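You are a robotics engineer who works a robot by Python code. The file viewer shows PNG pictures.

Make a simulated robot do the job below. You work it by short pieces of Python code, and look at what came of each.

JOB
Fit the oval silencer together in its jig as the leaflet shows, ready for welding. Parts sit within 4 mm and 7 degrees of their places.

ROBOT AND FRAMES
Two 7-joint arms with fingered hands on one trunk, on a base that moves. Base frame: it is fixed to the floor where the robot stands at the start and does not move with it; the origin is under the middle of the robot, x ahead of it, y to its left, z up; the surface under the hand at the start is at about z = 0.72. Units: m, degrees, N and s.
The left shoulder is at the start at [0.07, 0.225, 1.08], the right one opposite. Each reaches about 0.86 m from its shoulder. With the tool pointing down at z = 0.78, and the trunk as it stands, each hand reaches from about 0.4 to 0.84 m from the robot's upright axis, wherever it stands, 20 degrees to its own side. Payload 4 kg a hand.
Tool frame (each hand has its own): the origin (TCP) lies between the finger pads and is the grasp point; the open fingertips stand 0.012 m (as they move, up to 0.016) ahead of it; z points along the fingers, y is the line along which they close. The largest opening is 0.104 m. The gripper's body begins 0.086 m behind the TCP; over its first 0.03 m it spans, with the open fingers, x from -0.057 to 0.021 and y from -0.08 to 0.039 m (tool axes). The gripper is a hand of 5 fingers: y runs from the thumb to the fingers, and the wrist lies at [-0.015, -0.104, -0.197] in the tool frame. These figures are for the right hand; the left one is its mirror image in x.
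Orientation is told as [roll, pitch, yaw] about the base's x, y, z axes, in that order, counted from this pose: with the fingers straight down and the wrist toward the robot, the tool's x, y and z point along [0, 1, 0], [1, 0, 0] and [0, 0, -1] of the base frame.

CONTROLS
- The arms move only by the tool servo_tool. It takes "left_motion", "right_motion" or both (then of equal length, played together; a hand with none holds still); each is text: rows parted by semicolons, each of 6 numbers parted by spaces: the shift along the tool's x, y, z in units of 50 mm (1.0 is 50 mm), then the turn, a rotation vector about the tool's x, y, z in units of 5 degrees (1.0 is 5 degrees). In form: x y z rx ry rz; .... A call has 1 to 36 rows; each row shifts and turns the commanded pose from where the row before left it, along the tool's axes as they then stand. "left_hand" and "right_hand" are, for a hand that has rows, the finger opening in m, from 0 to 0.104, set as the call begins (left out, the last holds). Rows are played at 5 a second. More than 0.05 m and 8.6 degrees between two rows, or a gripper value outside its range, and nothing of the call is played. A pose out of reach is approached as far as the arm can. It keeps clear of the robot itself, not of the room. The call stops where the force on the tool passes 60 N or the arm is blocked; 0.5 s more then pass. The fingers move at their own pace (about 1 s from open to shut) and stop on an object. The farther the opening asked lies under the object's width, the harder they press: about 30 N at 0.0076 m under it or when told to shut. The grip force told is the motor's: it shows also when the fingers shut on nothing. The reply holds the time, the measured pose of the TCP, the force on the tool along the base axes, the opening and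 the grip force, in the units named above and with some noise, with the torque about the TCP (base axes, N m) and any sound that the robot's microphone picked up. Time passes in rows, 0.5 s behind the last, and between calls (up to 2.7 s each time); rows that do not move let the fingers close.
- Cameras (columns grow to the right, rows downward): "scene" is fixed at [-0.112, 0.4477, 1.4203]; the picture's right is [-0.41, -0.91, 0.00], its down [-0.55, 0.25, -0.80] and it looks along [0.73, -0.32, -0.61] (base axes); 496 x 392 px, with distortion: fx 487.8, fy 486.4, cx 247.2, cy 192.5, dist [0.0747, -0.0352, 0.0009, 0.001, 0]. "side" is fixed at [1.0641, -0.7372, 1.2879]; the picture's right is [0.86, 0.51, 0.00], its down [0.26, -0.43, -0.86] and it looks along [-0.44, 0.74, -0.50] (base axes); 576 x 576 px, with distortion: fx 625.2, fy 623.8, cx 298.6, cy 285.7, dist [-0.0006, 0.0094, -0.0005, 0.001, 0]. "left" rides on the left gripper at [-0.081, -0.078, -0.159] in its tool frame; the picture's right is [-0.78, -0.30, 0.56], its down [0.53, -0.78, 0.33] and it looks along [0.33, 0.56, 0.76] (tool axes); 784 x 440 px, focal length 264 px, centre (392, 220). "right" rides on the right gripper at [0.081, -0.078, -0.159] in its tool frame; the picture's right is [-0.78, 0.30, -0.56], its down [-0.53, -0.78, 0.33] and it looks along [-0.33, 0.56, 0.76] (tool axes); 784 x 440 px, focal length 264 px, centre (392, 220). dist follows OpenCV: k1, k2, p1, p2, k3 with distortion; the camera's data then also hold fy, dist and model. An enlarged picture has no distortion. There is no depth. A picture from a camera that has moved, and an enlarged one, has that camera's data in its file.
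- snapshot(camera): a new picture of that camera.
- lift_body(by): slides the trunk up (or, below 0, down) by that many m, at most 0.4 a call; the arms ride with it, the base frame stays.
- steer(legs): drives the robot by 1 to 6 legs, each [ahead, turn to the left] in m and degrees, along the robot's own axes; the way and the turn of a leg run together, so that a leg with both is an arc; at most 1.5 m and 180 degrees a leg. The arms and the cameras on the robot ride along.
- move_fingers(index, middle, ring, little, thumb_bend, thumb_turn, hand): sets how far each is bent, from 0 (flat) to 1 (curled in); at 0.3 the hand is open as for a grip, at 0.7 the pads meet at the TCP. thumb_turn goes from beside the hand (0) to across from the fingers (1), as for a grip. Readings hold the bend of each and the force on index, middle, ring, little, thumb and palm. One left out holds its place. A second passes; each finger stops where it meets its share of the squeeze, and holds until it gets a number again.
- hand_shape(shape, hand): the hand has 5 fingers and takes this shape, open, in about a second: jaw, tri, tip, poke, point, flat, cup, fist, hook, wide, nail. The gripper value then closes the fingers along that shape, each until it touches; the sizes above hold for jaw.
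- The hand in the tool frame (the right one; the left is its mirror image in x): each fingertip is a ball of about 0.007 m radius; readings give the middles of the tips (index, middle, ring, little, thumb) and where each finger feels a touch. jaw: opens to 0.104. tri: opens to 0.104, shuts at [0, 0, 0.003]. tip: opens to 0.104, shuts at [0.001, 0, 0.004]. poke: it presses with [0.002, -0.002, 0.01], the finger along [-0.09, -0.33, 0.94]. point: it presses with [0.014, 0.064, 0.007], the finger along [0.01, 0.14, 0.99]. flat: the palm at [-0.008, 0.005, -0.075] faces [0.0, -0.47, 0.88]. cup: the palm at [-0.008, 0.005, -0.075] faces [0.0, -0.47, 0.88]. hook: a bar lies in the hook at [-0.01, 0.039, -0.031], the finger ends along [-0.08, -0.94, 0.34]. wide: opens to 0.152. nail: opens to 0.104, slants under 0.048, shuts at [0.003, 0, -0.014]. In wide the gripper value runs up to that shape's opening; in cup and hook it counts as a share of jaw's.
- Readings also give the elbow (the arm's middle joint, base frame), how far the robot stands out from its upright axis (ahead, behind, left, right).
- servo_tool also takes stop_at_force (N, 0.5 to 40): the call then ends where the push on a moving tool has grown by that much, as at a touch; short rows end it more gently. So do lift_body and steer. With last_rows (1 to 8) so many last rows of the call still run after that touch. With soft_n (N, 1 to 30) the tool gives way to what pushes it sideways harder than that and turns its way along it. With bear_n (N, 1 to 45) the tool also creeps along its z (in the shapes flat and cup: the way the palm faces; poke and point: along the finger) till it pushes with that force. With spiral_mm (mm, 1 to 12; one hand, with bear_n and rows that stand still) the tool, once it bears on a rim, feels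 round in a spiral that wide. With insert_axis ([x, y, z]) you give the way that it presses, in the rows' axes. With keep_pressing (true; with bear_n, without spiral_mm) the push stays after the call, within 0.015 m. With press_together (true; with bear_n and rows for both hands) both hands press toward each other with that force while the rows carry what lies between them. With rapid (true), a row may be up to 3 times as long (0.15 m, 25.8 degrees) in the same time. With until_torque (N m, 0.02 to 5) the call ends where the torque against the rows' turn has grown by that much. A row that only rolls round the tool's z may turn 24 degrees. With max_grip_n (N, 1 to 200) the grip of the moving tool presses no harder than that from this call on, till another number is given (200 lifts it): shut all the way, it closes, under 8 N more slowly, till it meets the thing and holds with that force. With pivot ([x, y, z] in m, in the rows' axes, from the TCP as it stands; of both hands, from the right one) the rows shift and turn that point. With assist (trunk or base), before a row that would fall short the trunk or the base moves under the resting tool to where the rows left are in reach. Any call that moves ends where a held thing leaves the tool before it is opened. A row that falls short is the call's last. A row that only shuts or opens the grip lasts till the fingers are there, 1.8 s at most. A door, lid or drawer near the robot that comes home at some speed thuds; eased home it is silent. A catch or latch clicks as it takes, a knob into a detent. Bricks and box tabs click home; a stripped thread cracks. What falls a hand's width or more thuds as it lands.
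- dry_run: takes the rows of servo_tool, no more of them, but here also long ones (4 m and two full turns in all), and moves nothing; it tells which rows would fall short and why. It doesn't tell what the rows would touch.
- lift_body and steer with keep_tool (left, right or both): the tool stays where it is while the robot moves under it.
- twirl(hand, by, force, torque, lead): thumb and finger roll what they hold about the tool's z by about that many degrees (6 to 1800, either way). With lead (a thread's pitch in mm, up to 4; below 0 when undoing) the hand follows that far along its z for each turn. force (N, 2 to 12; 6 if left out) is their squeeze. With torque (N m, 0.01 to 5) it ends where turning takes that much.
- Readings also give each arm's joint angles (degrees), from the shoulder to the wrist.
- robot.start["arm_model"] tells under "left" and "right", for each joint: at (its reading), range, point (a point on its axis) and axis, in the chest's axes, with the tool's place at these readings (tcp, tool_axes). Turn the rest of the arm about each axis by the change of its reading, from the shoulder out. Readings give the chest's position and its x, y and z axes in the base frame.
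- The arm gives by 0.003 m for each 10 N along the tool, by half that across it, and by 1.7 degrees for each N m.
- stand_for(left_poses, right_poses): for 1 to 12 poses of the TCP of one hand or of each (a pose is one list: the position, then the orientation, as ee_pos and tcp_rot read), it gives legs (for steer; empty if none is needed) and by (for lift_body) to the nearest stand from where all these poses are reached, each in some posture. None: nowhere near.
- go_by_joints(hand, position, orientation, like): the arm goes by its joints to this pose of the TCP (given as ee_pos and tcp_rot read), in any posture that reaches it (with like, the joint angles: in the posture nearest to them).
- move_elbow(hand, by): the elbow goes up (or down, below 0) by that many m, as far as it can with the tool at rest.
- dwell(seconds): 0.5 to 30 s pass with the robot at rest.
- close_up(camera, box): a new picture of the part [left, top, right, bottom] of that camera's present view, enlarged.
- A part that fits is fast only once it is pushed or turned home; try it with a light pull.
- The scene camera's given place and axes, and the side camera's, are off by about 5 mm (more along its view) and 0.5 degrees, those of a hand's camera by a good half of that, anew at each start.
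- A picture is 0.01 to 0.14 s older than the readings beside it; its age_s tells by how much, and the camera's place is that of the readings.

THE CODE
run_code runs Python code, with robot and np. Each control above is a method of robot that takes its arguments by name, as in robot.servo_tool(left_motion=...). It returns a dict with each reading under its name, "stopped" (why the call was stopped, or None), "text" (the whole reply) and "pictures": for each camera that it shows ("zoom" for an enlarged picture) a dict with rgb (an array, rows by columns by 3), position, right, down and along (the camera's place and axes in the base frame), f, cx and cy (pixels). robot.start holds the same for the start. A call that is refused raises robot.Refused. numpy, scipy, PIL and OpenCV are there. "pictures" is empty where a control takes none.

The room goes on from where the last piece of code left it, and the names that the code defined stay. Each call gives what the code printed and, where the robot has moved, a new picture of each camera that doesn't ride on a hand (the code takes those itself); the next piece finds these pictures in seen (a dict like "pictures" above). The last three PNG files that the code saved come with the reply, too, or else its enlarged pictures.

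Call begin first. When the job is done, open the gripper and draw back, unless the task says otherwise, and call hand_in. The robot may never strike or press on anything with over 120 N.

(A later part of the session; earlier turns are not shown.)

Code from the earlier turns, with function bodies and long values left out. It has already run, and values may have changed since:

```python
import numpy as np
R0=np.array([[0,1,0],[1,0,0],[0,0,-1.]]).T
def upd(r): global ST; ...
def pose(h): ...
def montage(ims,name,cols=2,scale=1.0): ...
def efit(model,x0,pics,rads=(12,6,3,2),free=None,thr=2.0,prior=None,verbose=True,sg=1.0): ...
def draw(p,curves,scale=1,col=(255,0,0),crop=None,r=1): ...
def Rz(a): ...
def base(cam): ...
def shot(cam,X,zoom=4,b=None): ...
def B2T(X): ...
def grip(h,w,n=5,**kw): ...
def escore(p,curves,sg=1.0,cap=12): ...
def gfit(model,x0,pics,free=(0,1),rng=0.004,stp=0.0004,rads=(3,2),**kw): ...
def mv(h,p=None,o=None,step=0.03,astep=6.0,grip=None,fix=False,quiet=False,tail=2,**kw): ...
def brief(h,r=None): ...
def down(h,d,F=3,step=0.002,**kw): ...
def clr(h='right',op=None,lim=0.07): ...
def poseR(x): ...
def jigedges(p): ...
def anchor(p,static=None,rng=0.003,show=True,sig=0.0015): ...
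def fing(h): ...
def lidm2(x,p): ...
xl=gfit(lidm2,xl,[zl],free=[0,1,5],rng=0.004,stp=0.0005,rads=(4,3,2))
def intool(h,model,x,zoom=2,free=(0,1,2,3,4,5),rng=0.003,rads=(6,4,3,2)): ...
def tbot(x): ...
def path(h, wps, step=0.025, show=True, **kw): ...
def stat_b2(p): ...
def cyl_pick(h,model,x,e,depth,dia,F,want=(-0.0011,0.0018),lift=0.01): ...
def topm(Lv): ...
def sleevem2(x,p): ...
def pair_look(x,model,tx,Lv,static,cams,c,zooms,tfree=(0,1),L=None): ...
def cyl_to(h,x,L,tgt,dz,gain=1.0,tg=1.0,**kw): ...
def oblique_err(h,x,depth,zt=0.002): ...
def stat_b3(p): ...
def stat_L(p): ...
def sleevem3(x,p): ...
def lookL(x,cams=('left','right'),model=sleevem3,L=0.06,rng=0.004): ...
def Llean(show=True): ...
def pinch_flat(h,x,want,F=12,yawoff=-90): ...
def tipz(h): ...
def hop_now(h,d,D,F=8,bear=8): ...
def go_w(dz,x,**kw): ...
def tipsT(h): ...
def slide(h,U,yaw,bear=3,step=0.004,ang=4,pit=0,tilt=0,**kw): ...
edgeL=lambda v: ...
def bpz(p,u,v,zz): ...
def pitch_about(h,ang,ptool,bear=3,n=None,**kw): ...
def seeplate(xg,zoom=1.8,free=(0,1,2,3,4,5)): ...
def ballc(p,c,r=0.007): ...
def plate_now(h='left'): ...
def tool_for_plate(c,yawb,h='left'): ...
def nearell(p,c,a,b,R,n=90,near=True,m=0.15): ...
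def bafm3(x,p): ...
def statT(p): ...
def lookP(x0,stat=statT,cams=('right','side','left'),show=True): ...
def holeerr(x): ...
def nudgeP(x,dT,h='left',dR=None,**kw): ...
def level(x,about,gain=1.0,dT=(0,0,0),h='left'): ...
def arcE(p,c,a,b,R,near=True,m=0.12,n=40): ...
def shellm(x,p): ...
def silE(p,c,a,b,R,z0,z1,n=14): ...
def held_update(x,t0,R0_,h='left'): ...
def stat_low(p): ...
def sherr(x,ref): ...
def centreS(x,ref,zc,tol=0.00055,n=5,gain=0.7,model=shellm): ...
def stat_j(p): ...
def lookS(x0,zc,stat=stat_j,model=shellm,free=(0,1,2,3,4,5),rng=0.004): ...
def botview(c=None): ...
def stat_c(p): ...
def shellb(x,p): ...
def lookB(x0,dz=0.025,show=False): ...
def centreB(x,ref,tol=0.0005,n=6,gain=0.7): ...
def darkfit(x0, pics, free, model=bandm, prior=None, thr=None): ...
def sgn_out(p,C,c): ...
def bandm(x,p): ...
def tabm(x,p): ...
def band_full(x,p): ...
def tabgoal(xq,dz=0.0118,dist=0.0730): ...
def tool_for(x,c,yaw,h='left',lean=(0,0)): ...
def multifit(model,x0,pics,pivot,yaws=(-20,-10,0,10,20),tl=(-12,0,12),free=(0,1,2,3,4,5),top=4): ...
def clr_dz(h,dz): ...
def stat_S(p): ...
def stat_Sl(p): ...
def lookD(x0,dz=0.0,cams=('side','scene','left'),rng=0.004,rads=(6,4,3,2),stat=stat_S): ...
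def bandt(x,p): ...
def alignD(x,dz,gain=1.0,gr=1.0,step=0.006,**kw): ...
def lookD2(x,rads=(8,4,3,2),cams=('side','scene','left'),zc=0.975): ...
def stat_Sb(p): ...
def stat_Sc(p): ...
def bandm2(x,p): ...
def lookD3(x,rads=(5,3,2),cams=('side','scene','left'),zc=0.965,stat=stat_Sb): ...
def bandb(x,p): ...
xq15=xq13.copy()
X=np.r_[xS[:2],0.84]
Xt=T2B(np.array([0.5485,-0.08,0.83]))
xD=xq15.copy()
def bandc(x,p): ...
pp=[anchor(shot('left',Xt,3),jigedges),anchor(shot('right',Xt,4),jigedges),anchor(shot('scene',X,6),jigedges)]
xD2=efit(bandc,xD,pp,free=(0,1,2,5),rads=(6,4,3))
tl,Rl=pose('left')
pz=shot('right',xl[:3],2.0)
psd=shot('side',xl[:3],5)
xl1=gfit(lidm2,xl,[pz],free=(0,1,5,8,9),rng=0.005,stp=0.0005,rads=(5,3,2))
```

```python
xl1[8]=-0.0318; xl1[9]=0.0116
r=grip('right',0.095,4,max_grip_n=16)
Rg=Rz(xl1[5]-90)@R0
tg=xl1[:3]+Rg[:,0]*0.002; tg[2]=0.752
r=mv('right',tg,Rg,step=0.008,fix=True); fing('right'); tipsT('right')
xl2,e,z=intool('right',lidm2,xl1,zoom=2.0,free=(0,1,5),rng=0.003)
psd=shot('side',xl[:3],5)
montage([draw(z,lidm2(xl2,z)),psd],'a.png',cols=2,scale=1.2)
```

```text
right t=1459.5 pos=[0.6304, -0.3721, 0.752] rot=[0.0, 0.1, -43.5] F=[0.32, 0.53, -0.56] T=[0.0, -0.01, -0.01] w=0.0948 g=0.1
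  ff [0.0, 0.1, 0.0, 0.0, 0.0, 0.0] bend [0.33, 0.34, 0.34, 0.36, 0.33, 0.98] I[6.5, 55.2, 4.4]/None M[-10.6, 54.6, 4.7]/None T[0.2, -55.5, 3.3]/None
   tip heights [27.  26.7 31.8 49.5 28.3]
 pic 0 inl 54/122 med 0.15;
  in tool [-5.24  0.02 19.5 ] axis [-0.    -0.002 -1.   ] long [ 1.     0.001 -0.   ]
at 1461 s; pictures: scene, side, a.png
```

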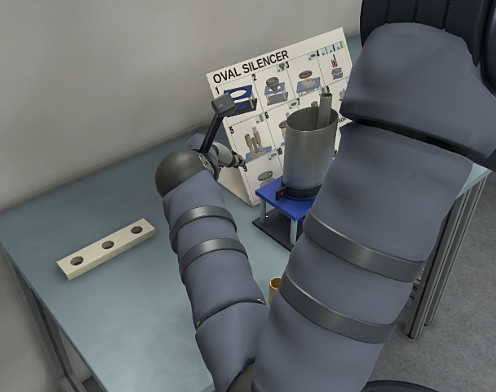

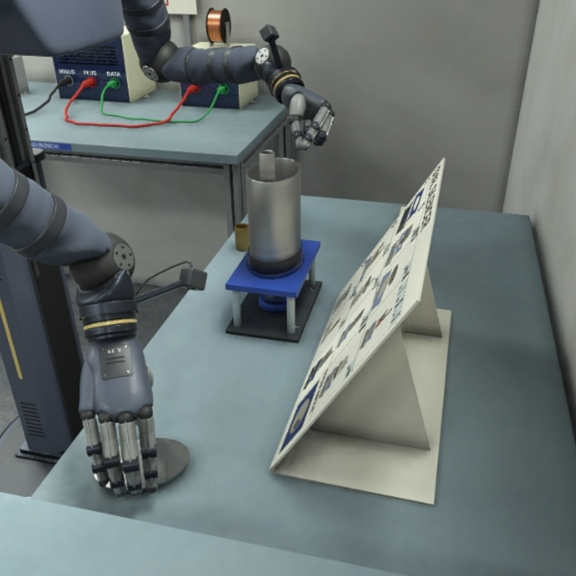

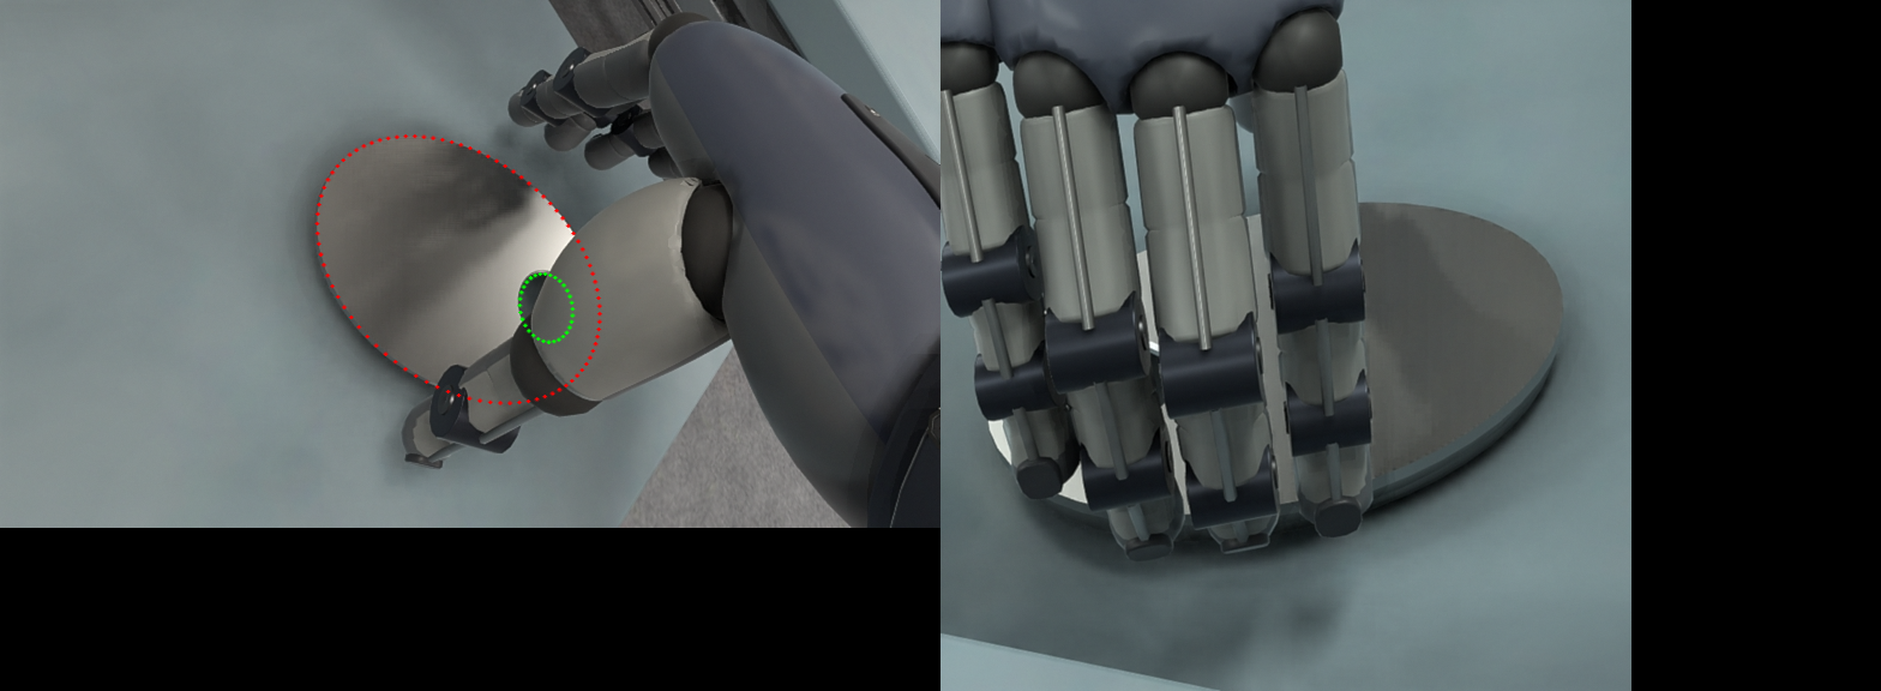

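```python
t,R=pose('right')
r=mv('right',t-R[:,0]*0.0025+[0,0,-0.012],Rg,step=0.003,fix=True)
r=down('right',0.012,F=1.5,step=0.001); fing('right'); tipsT('right')
xl2,e,z=intool('right',lidm2,xl2,zoom=2.0,free=(0,1,5),rng=0.003)
psd=shot('side',xl[:3],5)
montage([draw(z,lidm2(xl2,z)),psd],'a.png',cols=2,scale=1.2)
```

```text
right t=1465.5 pos=[0.6278, -0.376, 0.7395] rot=[0.1, 0.0, -43.5] F=[0.08, 0.06, 0.1] T=[0.03, 0.0, 0.01] w=0.0948 g=0.0
right t=1468.1 pos=[0.6282, -0.3745, 0.7327] rot=[0.1, -0.2, -43.5] F=[0.7, 0.2, 1.0] T=[-0.05, -0.05, -0.03] w=0.0954 g=0.0 STOPPED: stopped in row 10 (right hand): the force on the tool changed by as much as was asked; the commanded pose now lies on the row's line, as far along as the tool got | stopped in row 10 (right hand): the force on the tool changed by as much as was asked; the commanded pose now lies on the row's line, as far along as the tool got
  ff [0.0, 1.5, 0.0, 0.0, 0.0, 0.0] bend [0.33, 0.33, 0.34, 0.36, 0.33, 0.98] I[6.5, 55.2, 4.4]/None M[-10.3, 54.2, 4.0]/[-9.3, 56.9, 11.8] T[0.2, -55.5, 3.3]/None
   tip heights [ 8.   8.4 12.7 30.4  8.7]
 pic 0 inl 41/122 med 0.19;
  in tool [-1.33 -1.64  0.19] axis [ 0.002  0.003 -1.   ] long [1.    0.022 0.002]
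at 1469 s; pictures: scene, side, a.png
```

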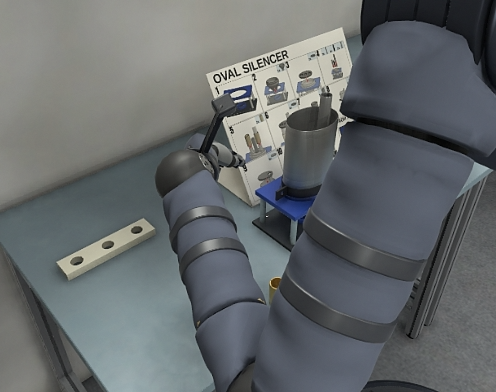

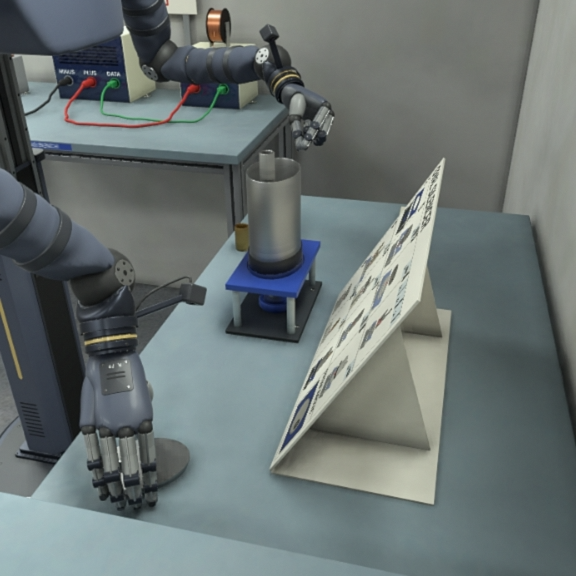

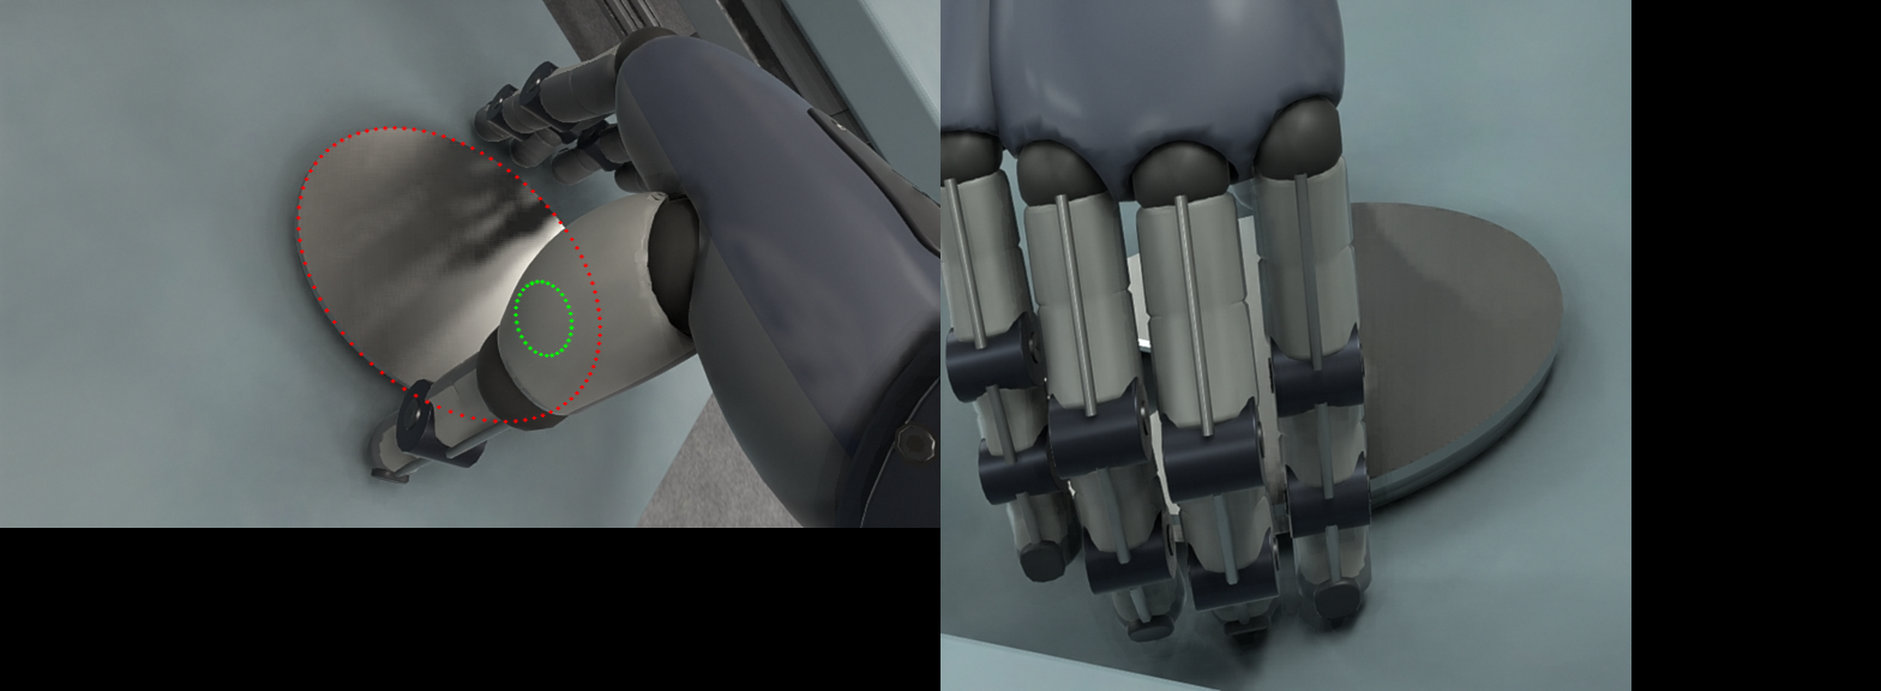

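```python
r=grip('right',0.087,5); brief('right',r); fing('right')
r=grip('right',0.0,10,max_grip_n=16); brief('right',r); fing('right'); tipsT('right')
xl3,e,z=intool('right',lidm2,xl2,zoom=2.0,free=(0,1,5),rng=0.003)
psd=shot('side',xl[:3],5)
montage([draw(z,lidm2(xl3,z)),psd],'a.png',cols=2,scale=1.2)
```

```text
right t=1473.0 pos=[0.6286, -0.3749, 0.7329] rot=[0.0, -0.2, -43.5] F=[-0.37, 0.25, 2.05] T=[-0.11, -0.06, 0.04] w=0.0843 g=0.7
  ff [0.2, 2.6, 0.2, 0.1, 0.0, 0.0] bend [0.39, 0.38, 0.42, 0.42, 0.38, 0.99] I[5.5, 48.3, 3.5]/[4.4, 41.7, 3.4] M[-11.1, 48.1, 3.7]/[-9.8, 49.4, 11.4] T[-0.3, -45.6, 3.5]/None
right t=1475.5 pos=[0.6284, -0.3747, 0.7327] rot=[0.0, -0.1, -43.5] F=[0.41, -0.3, 2.08] T=[-0.07, -0.02, 0.04] w=0.0771 g=15.7
  ff [7.8, 5.7, 2.5, 0.1, 14.0, 0.0] bend [0.4, 0.4, 0.43, 0.44, 0.41, 0.99] I[5.3, 46.3, 4.5]/[5.4, 40.7, 3.8] M[-11.1, 46.8, 3.8]/[-9.9, 43.5, 7.1] R[-28.6, 41.3, -0.3]/[-25.2, 38.1, 0.8] T[-0.1, -42.2, 4.0]/[0.1, -38.2, 4.4]
   tip heights [ 7.8  8.5 12.6 23.9  8.1]
 pic 0 inl 40/122 med 0.20;
  in tool [-1.54  1.53  0.2 ] axis [ 0.     0.002 -1.   ] long [1.    0.019 0.   ]
at 1477 s; pictures: scene, side, a.png
```

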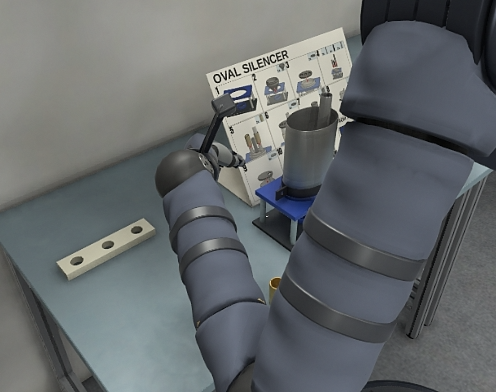

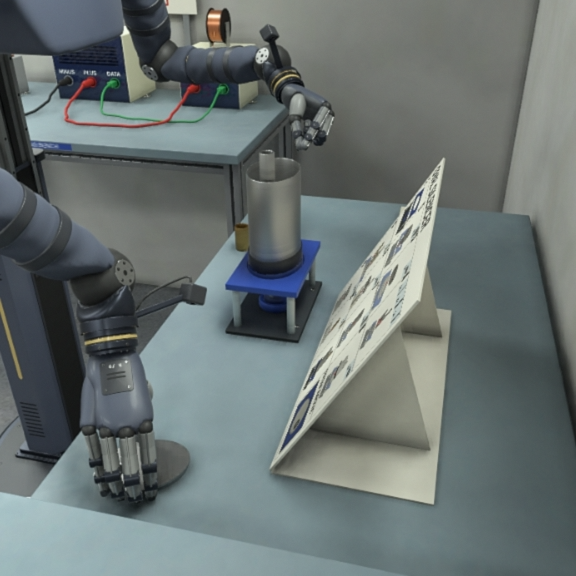

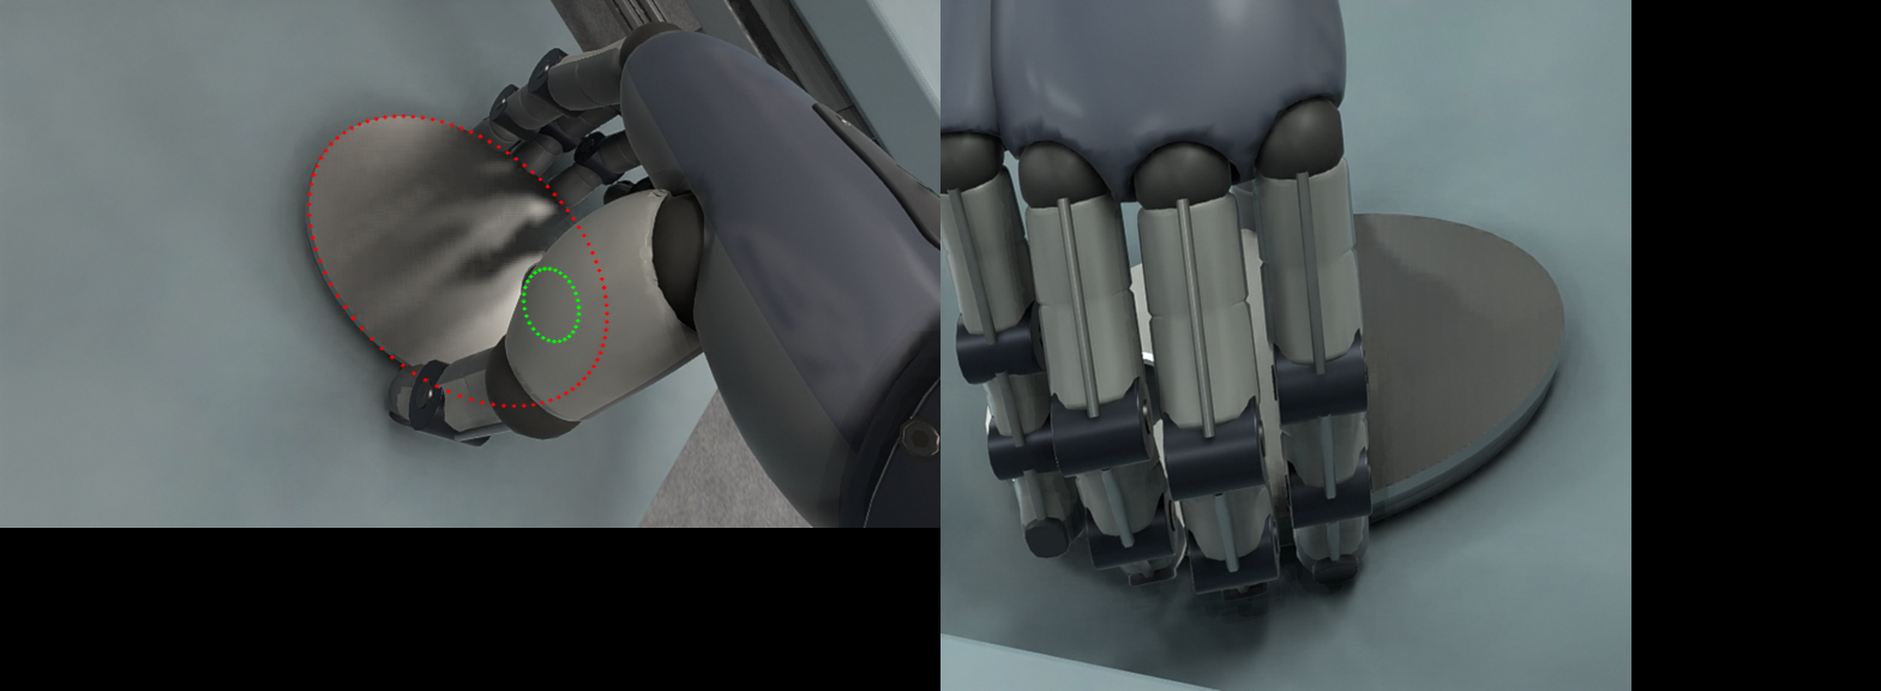

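```python
t0,R0_=pose('right')
r=down('right',-0.008,F=10,step=0.001); fing('right')
xl4=held_update(xl3,t0,R0_,'right')
xl4,e,z1=intool('right',lidm2,xl4,zoom=2.0,rng=0.002)
r=robot.dwell(seconds=5); upd(r); brief('right',r); fing('right')
xl5,e,z=intool('right',lidm2,xl4,zoom=2.0,rng=0.002)
psd=shot('side',xl[:3],5)
montage([draw(z,lidm2(xl5,z)),psd],'a.png',cols=2,scale=1.2)
```

```text
right t=1480.6 pos=[0.6294, -0.3755, 0.738] rot=[0.1, 0.0, -43.5] F=[-1.0, -0.6, -2.1] T=[-0.01, 0.0, -0.01] w=0.0780 g=16.0
  ff [7.7, 4.4, 2.3, 0.0, 14.2, 0.0] bend [0.4, 0.4, 0.43, 0.44, 0.41, 0.99] I[5.3, 46.3, 4.5]/[5.2, 41.3, 3.7] M[-11.1, 46.8, 3.8]/[-11.5, 41.3, 3.9] R[-26.4, 41.9, 0.1]/[-26.5, 38.4, 0.4] T[-0.1, -42.2, 4.0]/[0.1, -37.7, 3.5]
 pic 0 inl 41/122 med 0.33;
  in tool [-0.99  1.15  0.22] axis [-0.033 -0.014 -0.999] long [ 0.998 -0.046 -0.032]
right t=1486.3 pos=[0.6294, -0.3753, 0.7379] rot=[0.1, 0.0, -43.5] F=[0.0, -0.03, -1.77] T=[-0.03, 0.01, -0.01] w=0.0734 g=16.3
  ff [8.1, 4.0, 1.7, 0.1, 13.4, 0.0] bend [0.41, 0.41, 0.44, 0.44, 0.43, 0.99] I[4.5, 45.1, 4.7]/[4.8, 40.0, 2.9] M[-11.1, 45.1, 4.0]/[-9.2, 40.0, 3.9] R[-27.6, 41.8, 0.9]/[-26.1, 37.0, 1.8] T[0.4, -44.0, 3.1]/[0.2, -39.6, 3.3]
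 pic 0 inl 41/122 med 0.20;
  in tool [-0.29 -0.85 -1.91] axis [-0.1   -0.02  -0.995] long [ 0.994 -0.054 -0.098]
at 1487 s; pictures: scene, side, a.png
```

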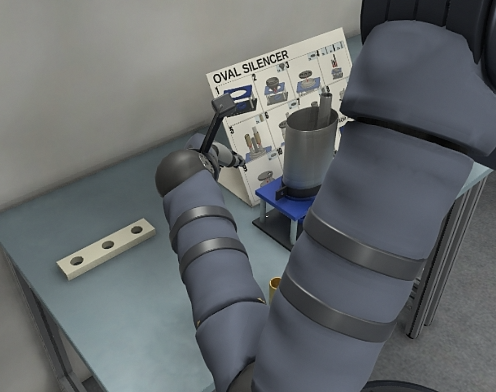

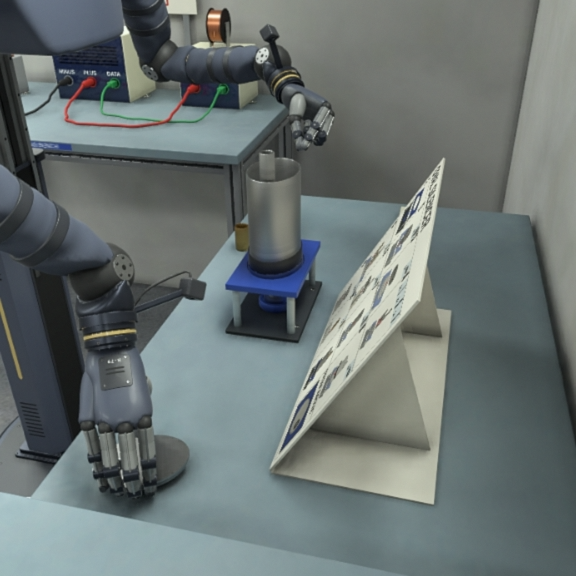

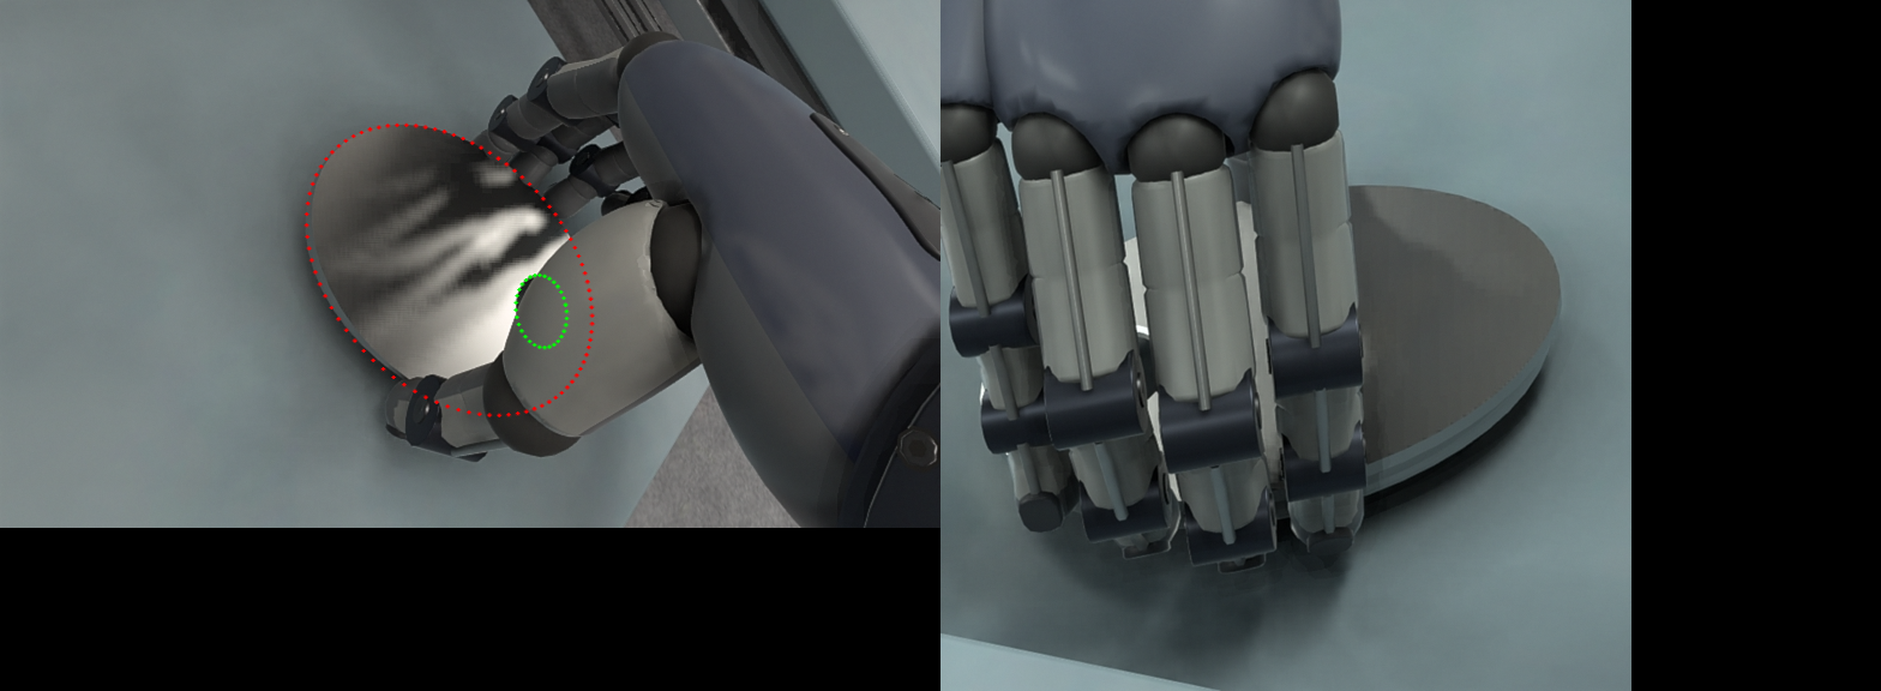

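```python
t0,R0_=pose('right')
r=down('right',-0.006,F=10,step=0.001); fing('right')
xl5=held_update(xl5,t0,R0_,'right')
bs=base('side'); br=base('right')
A=[shot('side',xl[:3],6,b=bs),shot('right',xl5[:3],2.5,b=br)]
r=robot.dwell(seconds=10); upd(r); brief('right',r); fing('right')
B=[shot('side',xl[:3],6,b=bs),shot('right',xl5[:3],2.5,b=br)]
xl6,e,z=intool('right',lidm2,xl5,zoom=2.0,rng=0.002)
D=[np.clip(128+2*(a['rgb'].astype(int)-b['rgb'].astype(int)),0,255).astype(np.uint8) for a,b in zip(A,B)]
montage(B+D,'a.png',cols=2,scale=1.1)
```

```text
right t=1491.0 pos=[0.6291, -0.3757, 0.7441] rot=[0.1, 0.0, -43.5] F=[0.3, -0.2, -1.4] T=[0.01, -0.01, 0.02] w=0.0743 g=16.5
  ff [8.0, 4.1, 1.0, 0.1, 13.0, 0.0] bend [0.4, 0.4, 0.45, 0.44, 0.43, 0.99] I[5.5, 44.7, 3.9]/[5.5, 41.6, 3.2] M[-10.7, 45.8, 3.4]/[-10.7, 41.5, 4.1] R[-27.7, 40.9, -0.1]/[-26.1, 36.6, 3.9] T[0.4, -44.0, 3.1]/[0.2, -37.8, 2.9]
right t=1501.6 pos=[0.6291, -0.3758, 0.744] rot=[0.1, 0.0, -43.5] F=[-0.02, 0.0, -1.86] T=[-0.03, -0.02, -0.02] w=0.0739 g=16.5
  ff [9.0, 4.5, 1.2, 0.1, 13.8, 0.1] bend [0.41, 0.4, 0.45, 0.44, 0.43, 0.99] I[5.2, 44.6, 3.9]/[4.8, 40.3, 2.9] M[-9.8, 45.1, 4.6]/[-9.7, 40.3, 4.4] R[-26.8, 41.8, 1.1]/[-25.4, 36.6, 4.9] T[0.4, -44.0, 3.1]/[0.5, -39.2, 3.4]
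 pic 0 inl 41/122 med 0.35;
  in tool [-0.03 -0.72 -1.24] axis [-0.178 -0.017 -0.984] long [ 0.982 -0.061 -0.177]
at 1502 s; pictures: scene, side, a.png
```

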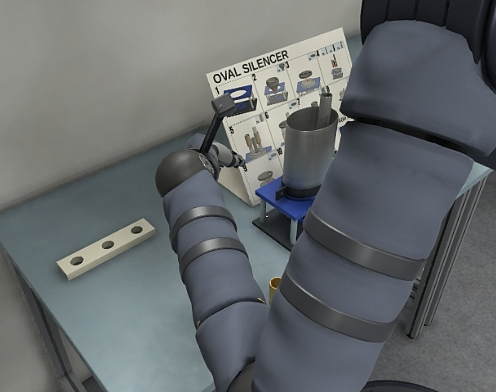

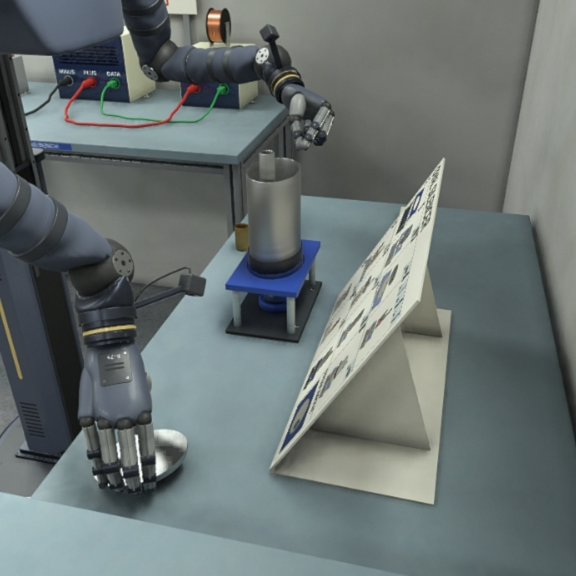

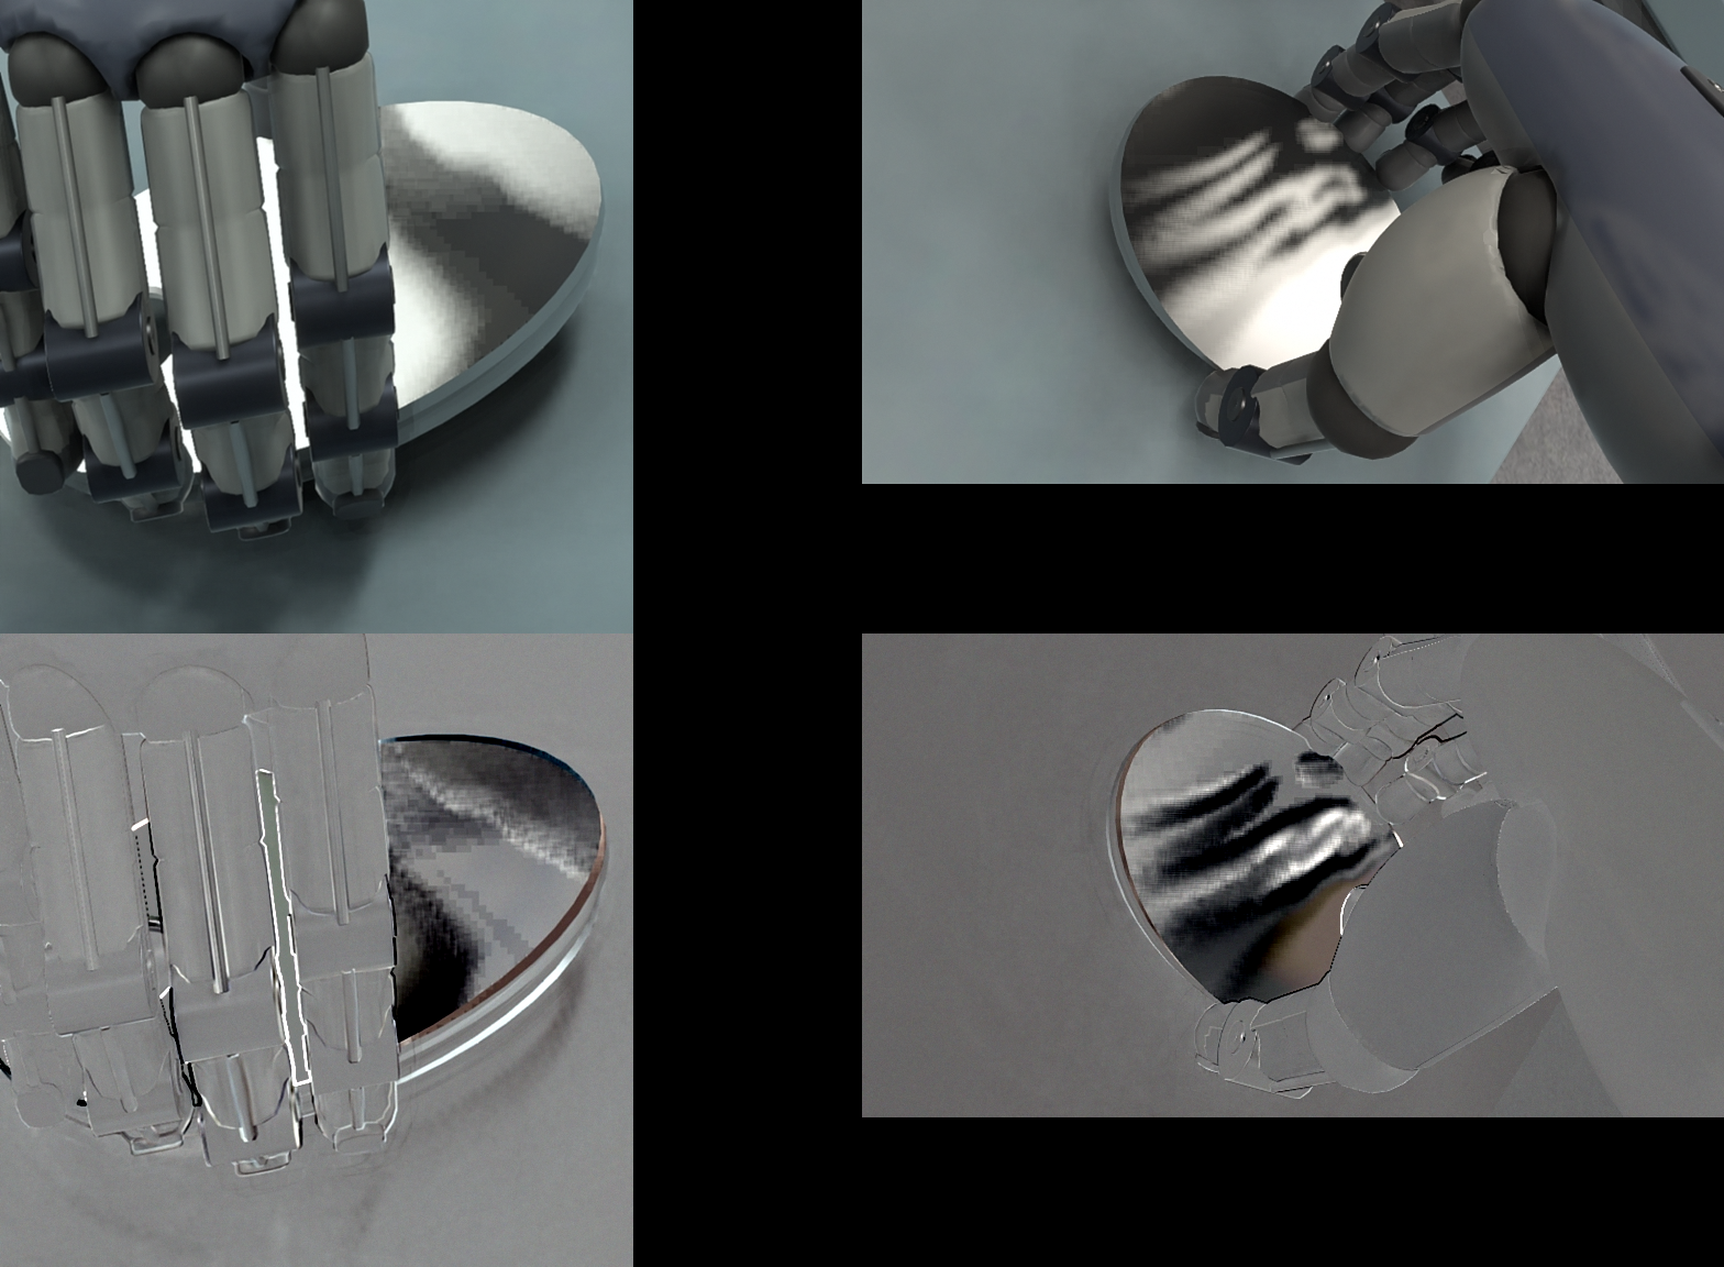

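```python
r=down('right',0.0112,F=4.5,step=0.001); fing('right')
r=grip('right',0.084,5); r=grip('right',0.092,4); brief('right',r); fing('right'); tipsT('right')
xl7,e,z=intool('right',lidm2,xl3,zoom=2.0,free=(0,1,5),rng=0.004)
psd=shot('side',xl[:3],5)
montage([draw(z,lidm2(xl7,z)),psd],'a.png',cols=2,scale=1.2)
```

```text
right t=1506.8 pos=[0.6285, -0.3747, 0.7359] rot=[0.0, 0.0, -43.5] F=[0.7, -0.4, -0.3] T=[-0.06, 0.07, 0.01] w=0.0735 g=15.6
  ff [9.1, 3.6, 3.0, 0.0, 14.1, 0.0] bend [0.41, 0.4, 0.45, 0.44, 0.43, 0.99] I[5.2, 44.6, 3.9]/[4.4, 41.5, 4.5] M[-10.7, 44.6, 3.0]/[-10.1, 40.0, 3.4] R[-27.0, 41.3, 0.2]/[-26.8, 37.1, 3.2] T[0.4, -44.0, 3.1]/[0.1, -39.0, 2.8]
right t=1509.8 pos=[0.6296, -0.3757, 0.7341] rot=[0.1, 0.0, -43.5] F=[-0.12, -0.01, -0.14] T=[0.02, -0.03, 0.0] w=0.0910 g=0.1
  ff [0.0, 0.1, 0.0, 0.0, 0.0, 0.0] bend [0.35, 0.35, 0.35, 0.36, 0.35, 0.98] I[6.1, 52.7, 4.1]/None M[-11.1, 53.0, 3.9]/None T[-0.5, -54.4, 3.3]/None
   tip heights [ 9.5  9.7 13.3 29.6 10.3]
 pic 0 inl 44/122 med 0.22;
  in tool [-3.5  -0.66  1.59] axis [ 0.002 -0.    -1.   ] long [1.    0.014 0.002]
at 1511 s; pictures: scene, side, a.png
```

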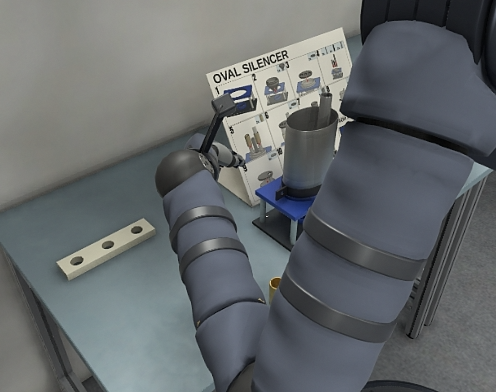

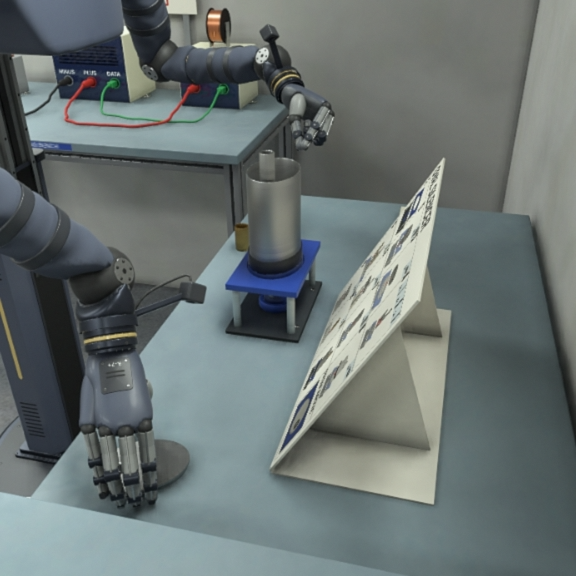

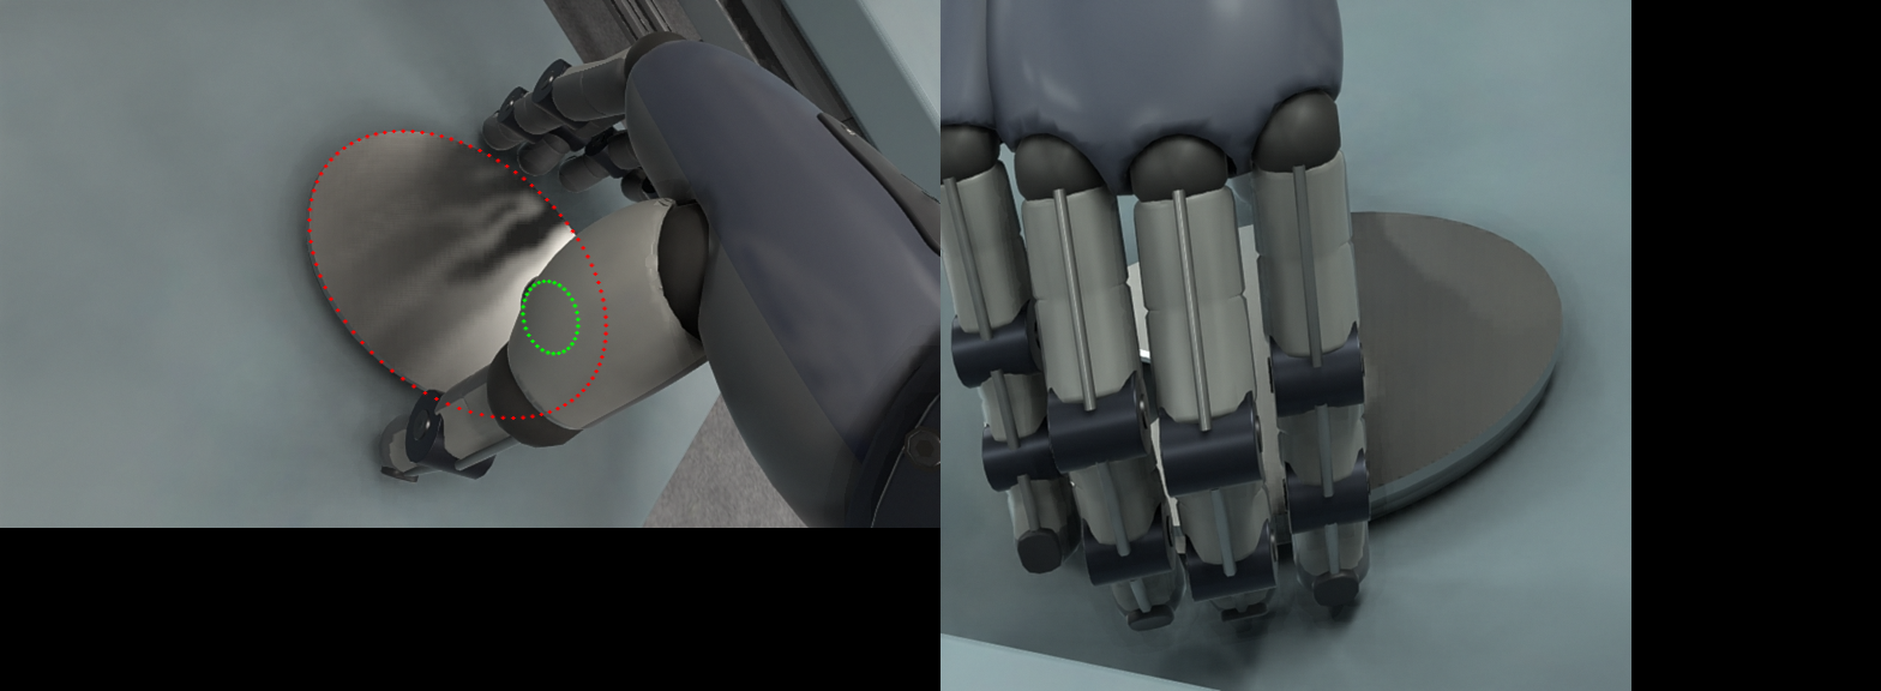

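```python
t,R=pose('right')
r=mv('right',t-R[:,0]*0.001+[0,0,-0.0008],Rg,step=0.001)
r=down('right',0.002,F=1.0,step=0.0005); fing('right')
r=grip('right',0.086,5); brief('right',r); fing('right')
r=robot.move_fingers(index=0.7,middle=0.7,thumb_bend=0.7,ring=0.28,little=0.28,hand='right'); upd(r); brief('right',r); fing('right')
r=robot.dwell(seconds=1); upd(r); brief('right',r); fing('right'); tipsT('right')
xl8,e,z=intool('right',lidm2,xl7,zoom=2.0,free=(0,1,5),rng=0.004)
psd=shot('side',xl[:3],5)
montage([draw(z,lidm2(xl8,z)),psd],'a.png',cols=2,scale=1.2)
```

```text
right t=1513.9 pos=[0.627, -0.3765, 0.734] rot=[-0.4, -0.2, -43.5] F=[0.19, 0.28, 0.1] T=[0.0, -0.01, -0.01] w=0.0910 g=0.2
right t=1515.0 pos=[0.628, -0.3769, 0.7322] rot=[-0.4, -0.2, -43.5] F=[-0.7, -0.6, 0.7] T=[0.01, -0.03, -0.01] w=0.0910 g=0.0
  ff [0.1, 0.5, 0.1, 0.0, 0.0, 0.0] bend [0.35, 0.35, 0.35, 0.36, 0.35, 0.98] I[6.1, 52.7, 4.1]/None M[-11.1, 53.0, 3.9]/[-6.5, 55.4, 12.3] T[-0.5, -54.4, 3.3]/None
right t=1516.8 pos=[0.6279, -0.3767, 0.7322] rot=[-0.4, -0.2, -43.5] F=[0.0, 0.09, 0.34] T=[-0.02, 0.0, -0.03] w=0.0889 g=0.0 STOPPED: stopped in row 5 (right hand): the held thing left the tool; the commanded pose is now the measured one | stopped in row 5 (right hand): the held thing left the tool; the commanded pose is now the measured one
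  ff [0.1, 0.3, 0.0, 0.0, 0.0, 0.0] bend [0.37, 0.37, 0.37, 0.37, 0.36, 0.98] I[5.0, 50.4, 5.3]/None M[-11.1, 50.2, 4.0]/None T[0.2, -51.3, 4.1]/None
right t=1518.1 pos=[0.6283, -0.3752, 0.7332] rot=[-0.2, -0.1, -43.6] F=[-0.21, 0.19, 1.52] T=[0.0, 0.02, -0.03] w=0.0745 g=12.2
  ff [6.0, 6.0, 0.1, 0.0, 12.7, 0.1] bend [0.39, 0.4, 0.28, 0.35, 0.35, 0.99] I[9.7, 45.6, 5.7]/[9.4, 41.4, 3.3] M[-11.8, 46.0, 5.1]/[-11.7, 41.8, 4.7] T[0.7, -42.5, 4.2]/[-0.1, -37.8, 3.8]
right t=1519.1 pos=[0.6281, -0.3754, 0.7331] rot=[-0.4, -0.1, -43.5] F=[-0.03, 0.93, 2.42] T=[0.04, 0.03, -0.01] w=0.0745 g=12.0
  ff [5.9, 6.0, 0.1, 0.0, 12.4, 0.0] bend [0.39, 0.4, 0.28, 0.35, 0.35, 0.98] I[9.7, 45.6, 5.7]/[9.3, 40.6, 4.1] M[-11.8, 46.0, 5.1]/[-9.9, 41.7, 4.7] T[0.7, -42.5, 4.2]/[0.2, -38.5, 3.9]
   tip heights [ 6.9  7.7 13.6 30.3  8.3]
 pic 0 inl 39/122 med 0.16;
  in tool [0.68 0.78 0.6 ] axis [-0.007  0.002 -1.   ] long [ 1.     0.006 -0.007]
at 1520 s; pictures: scene, side, a.png
```

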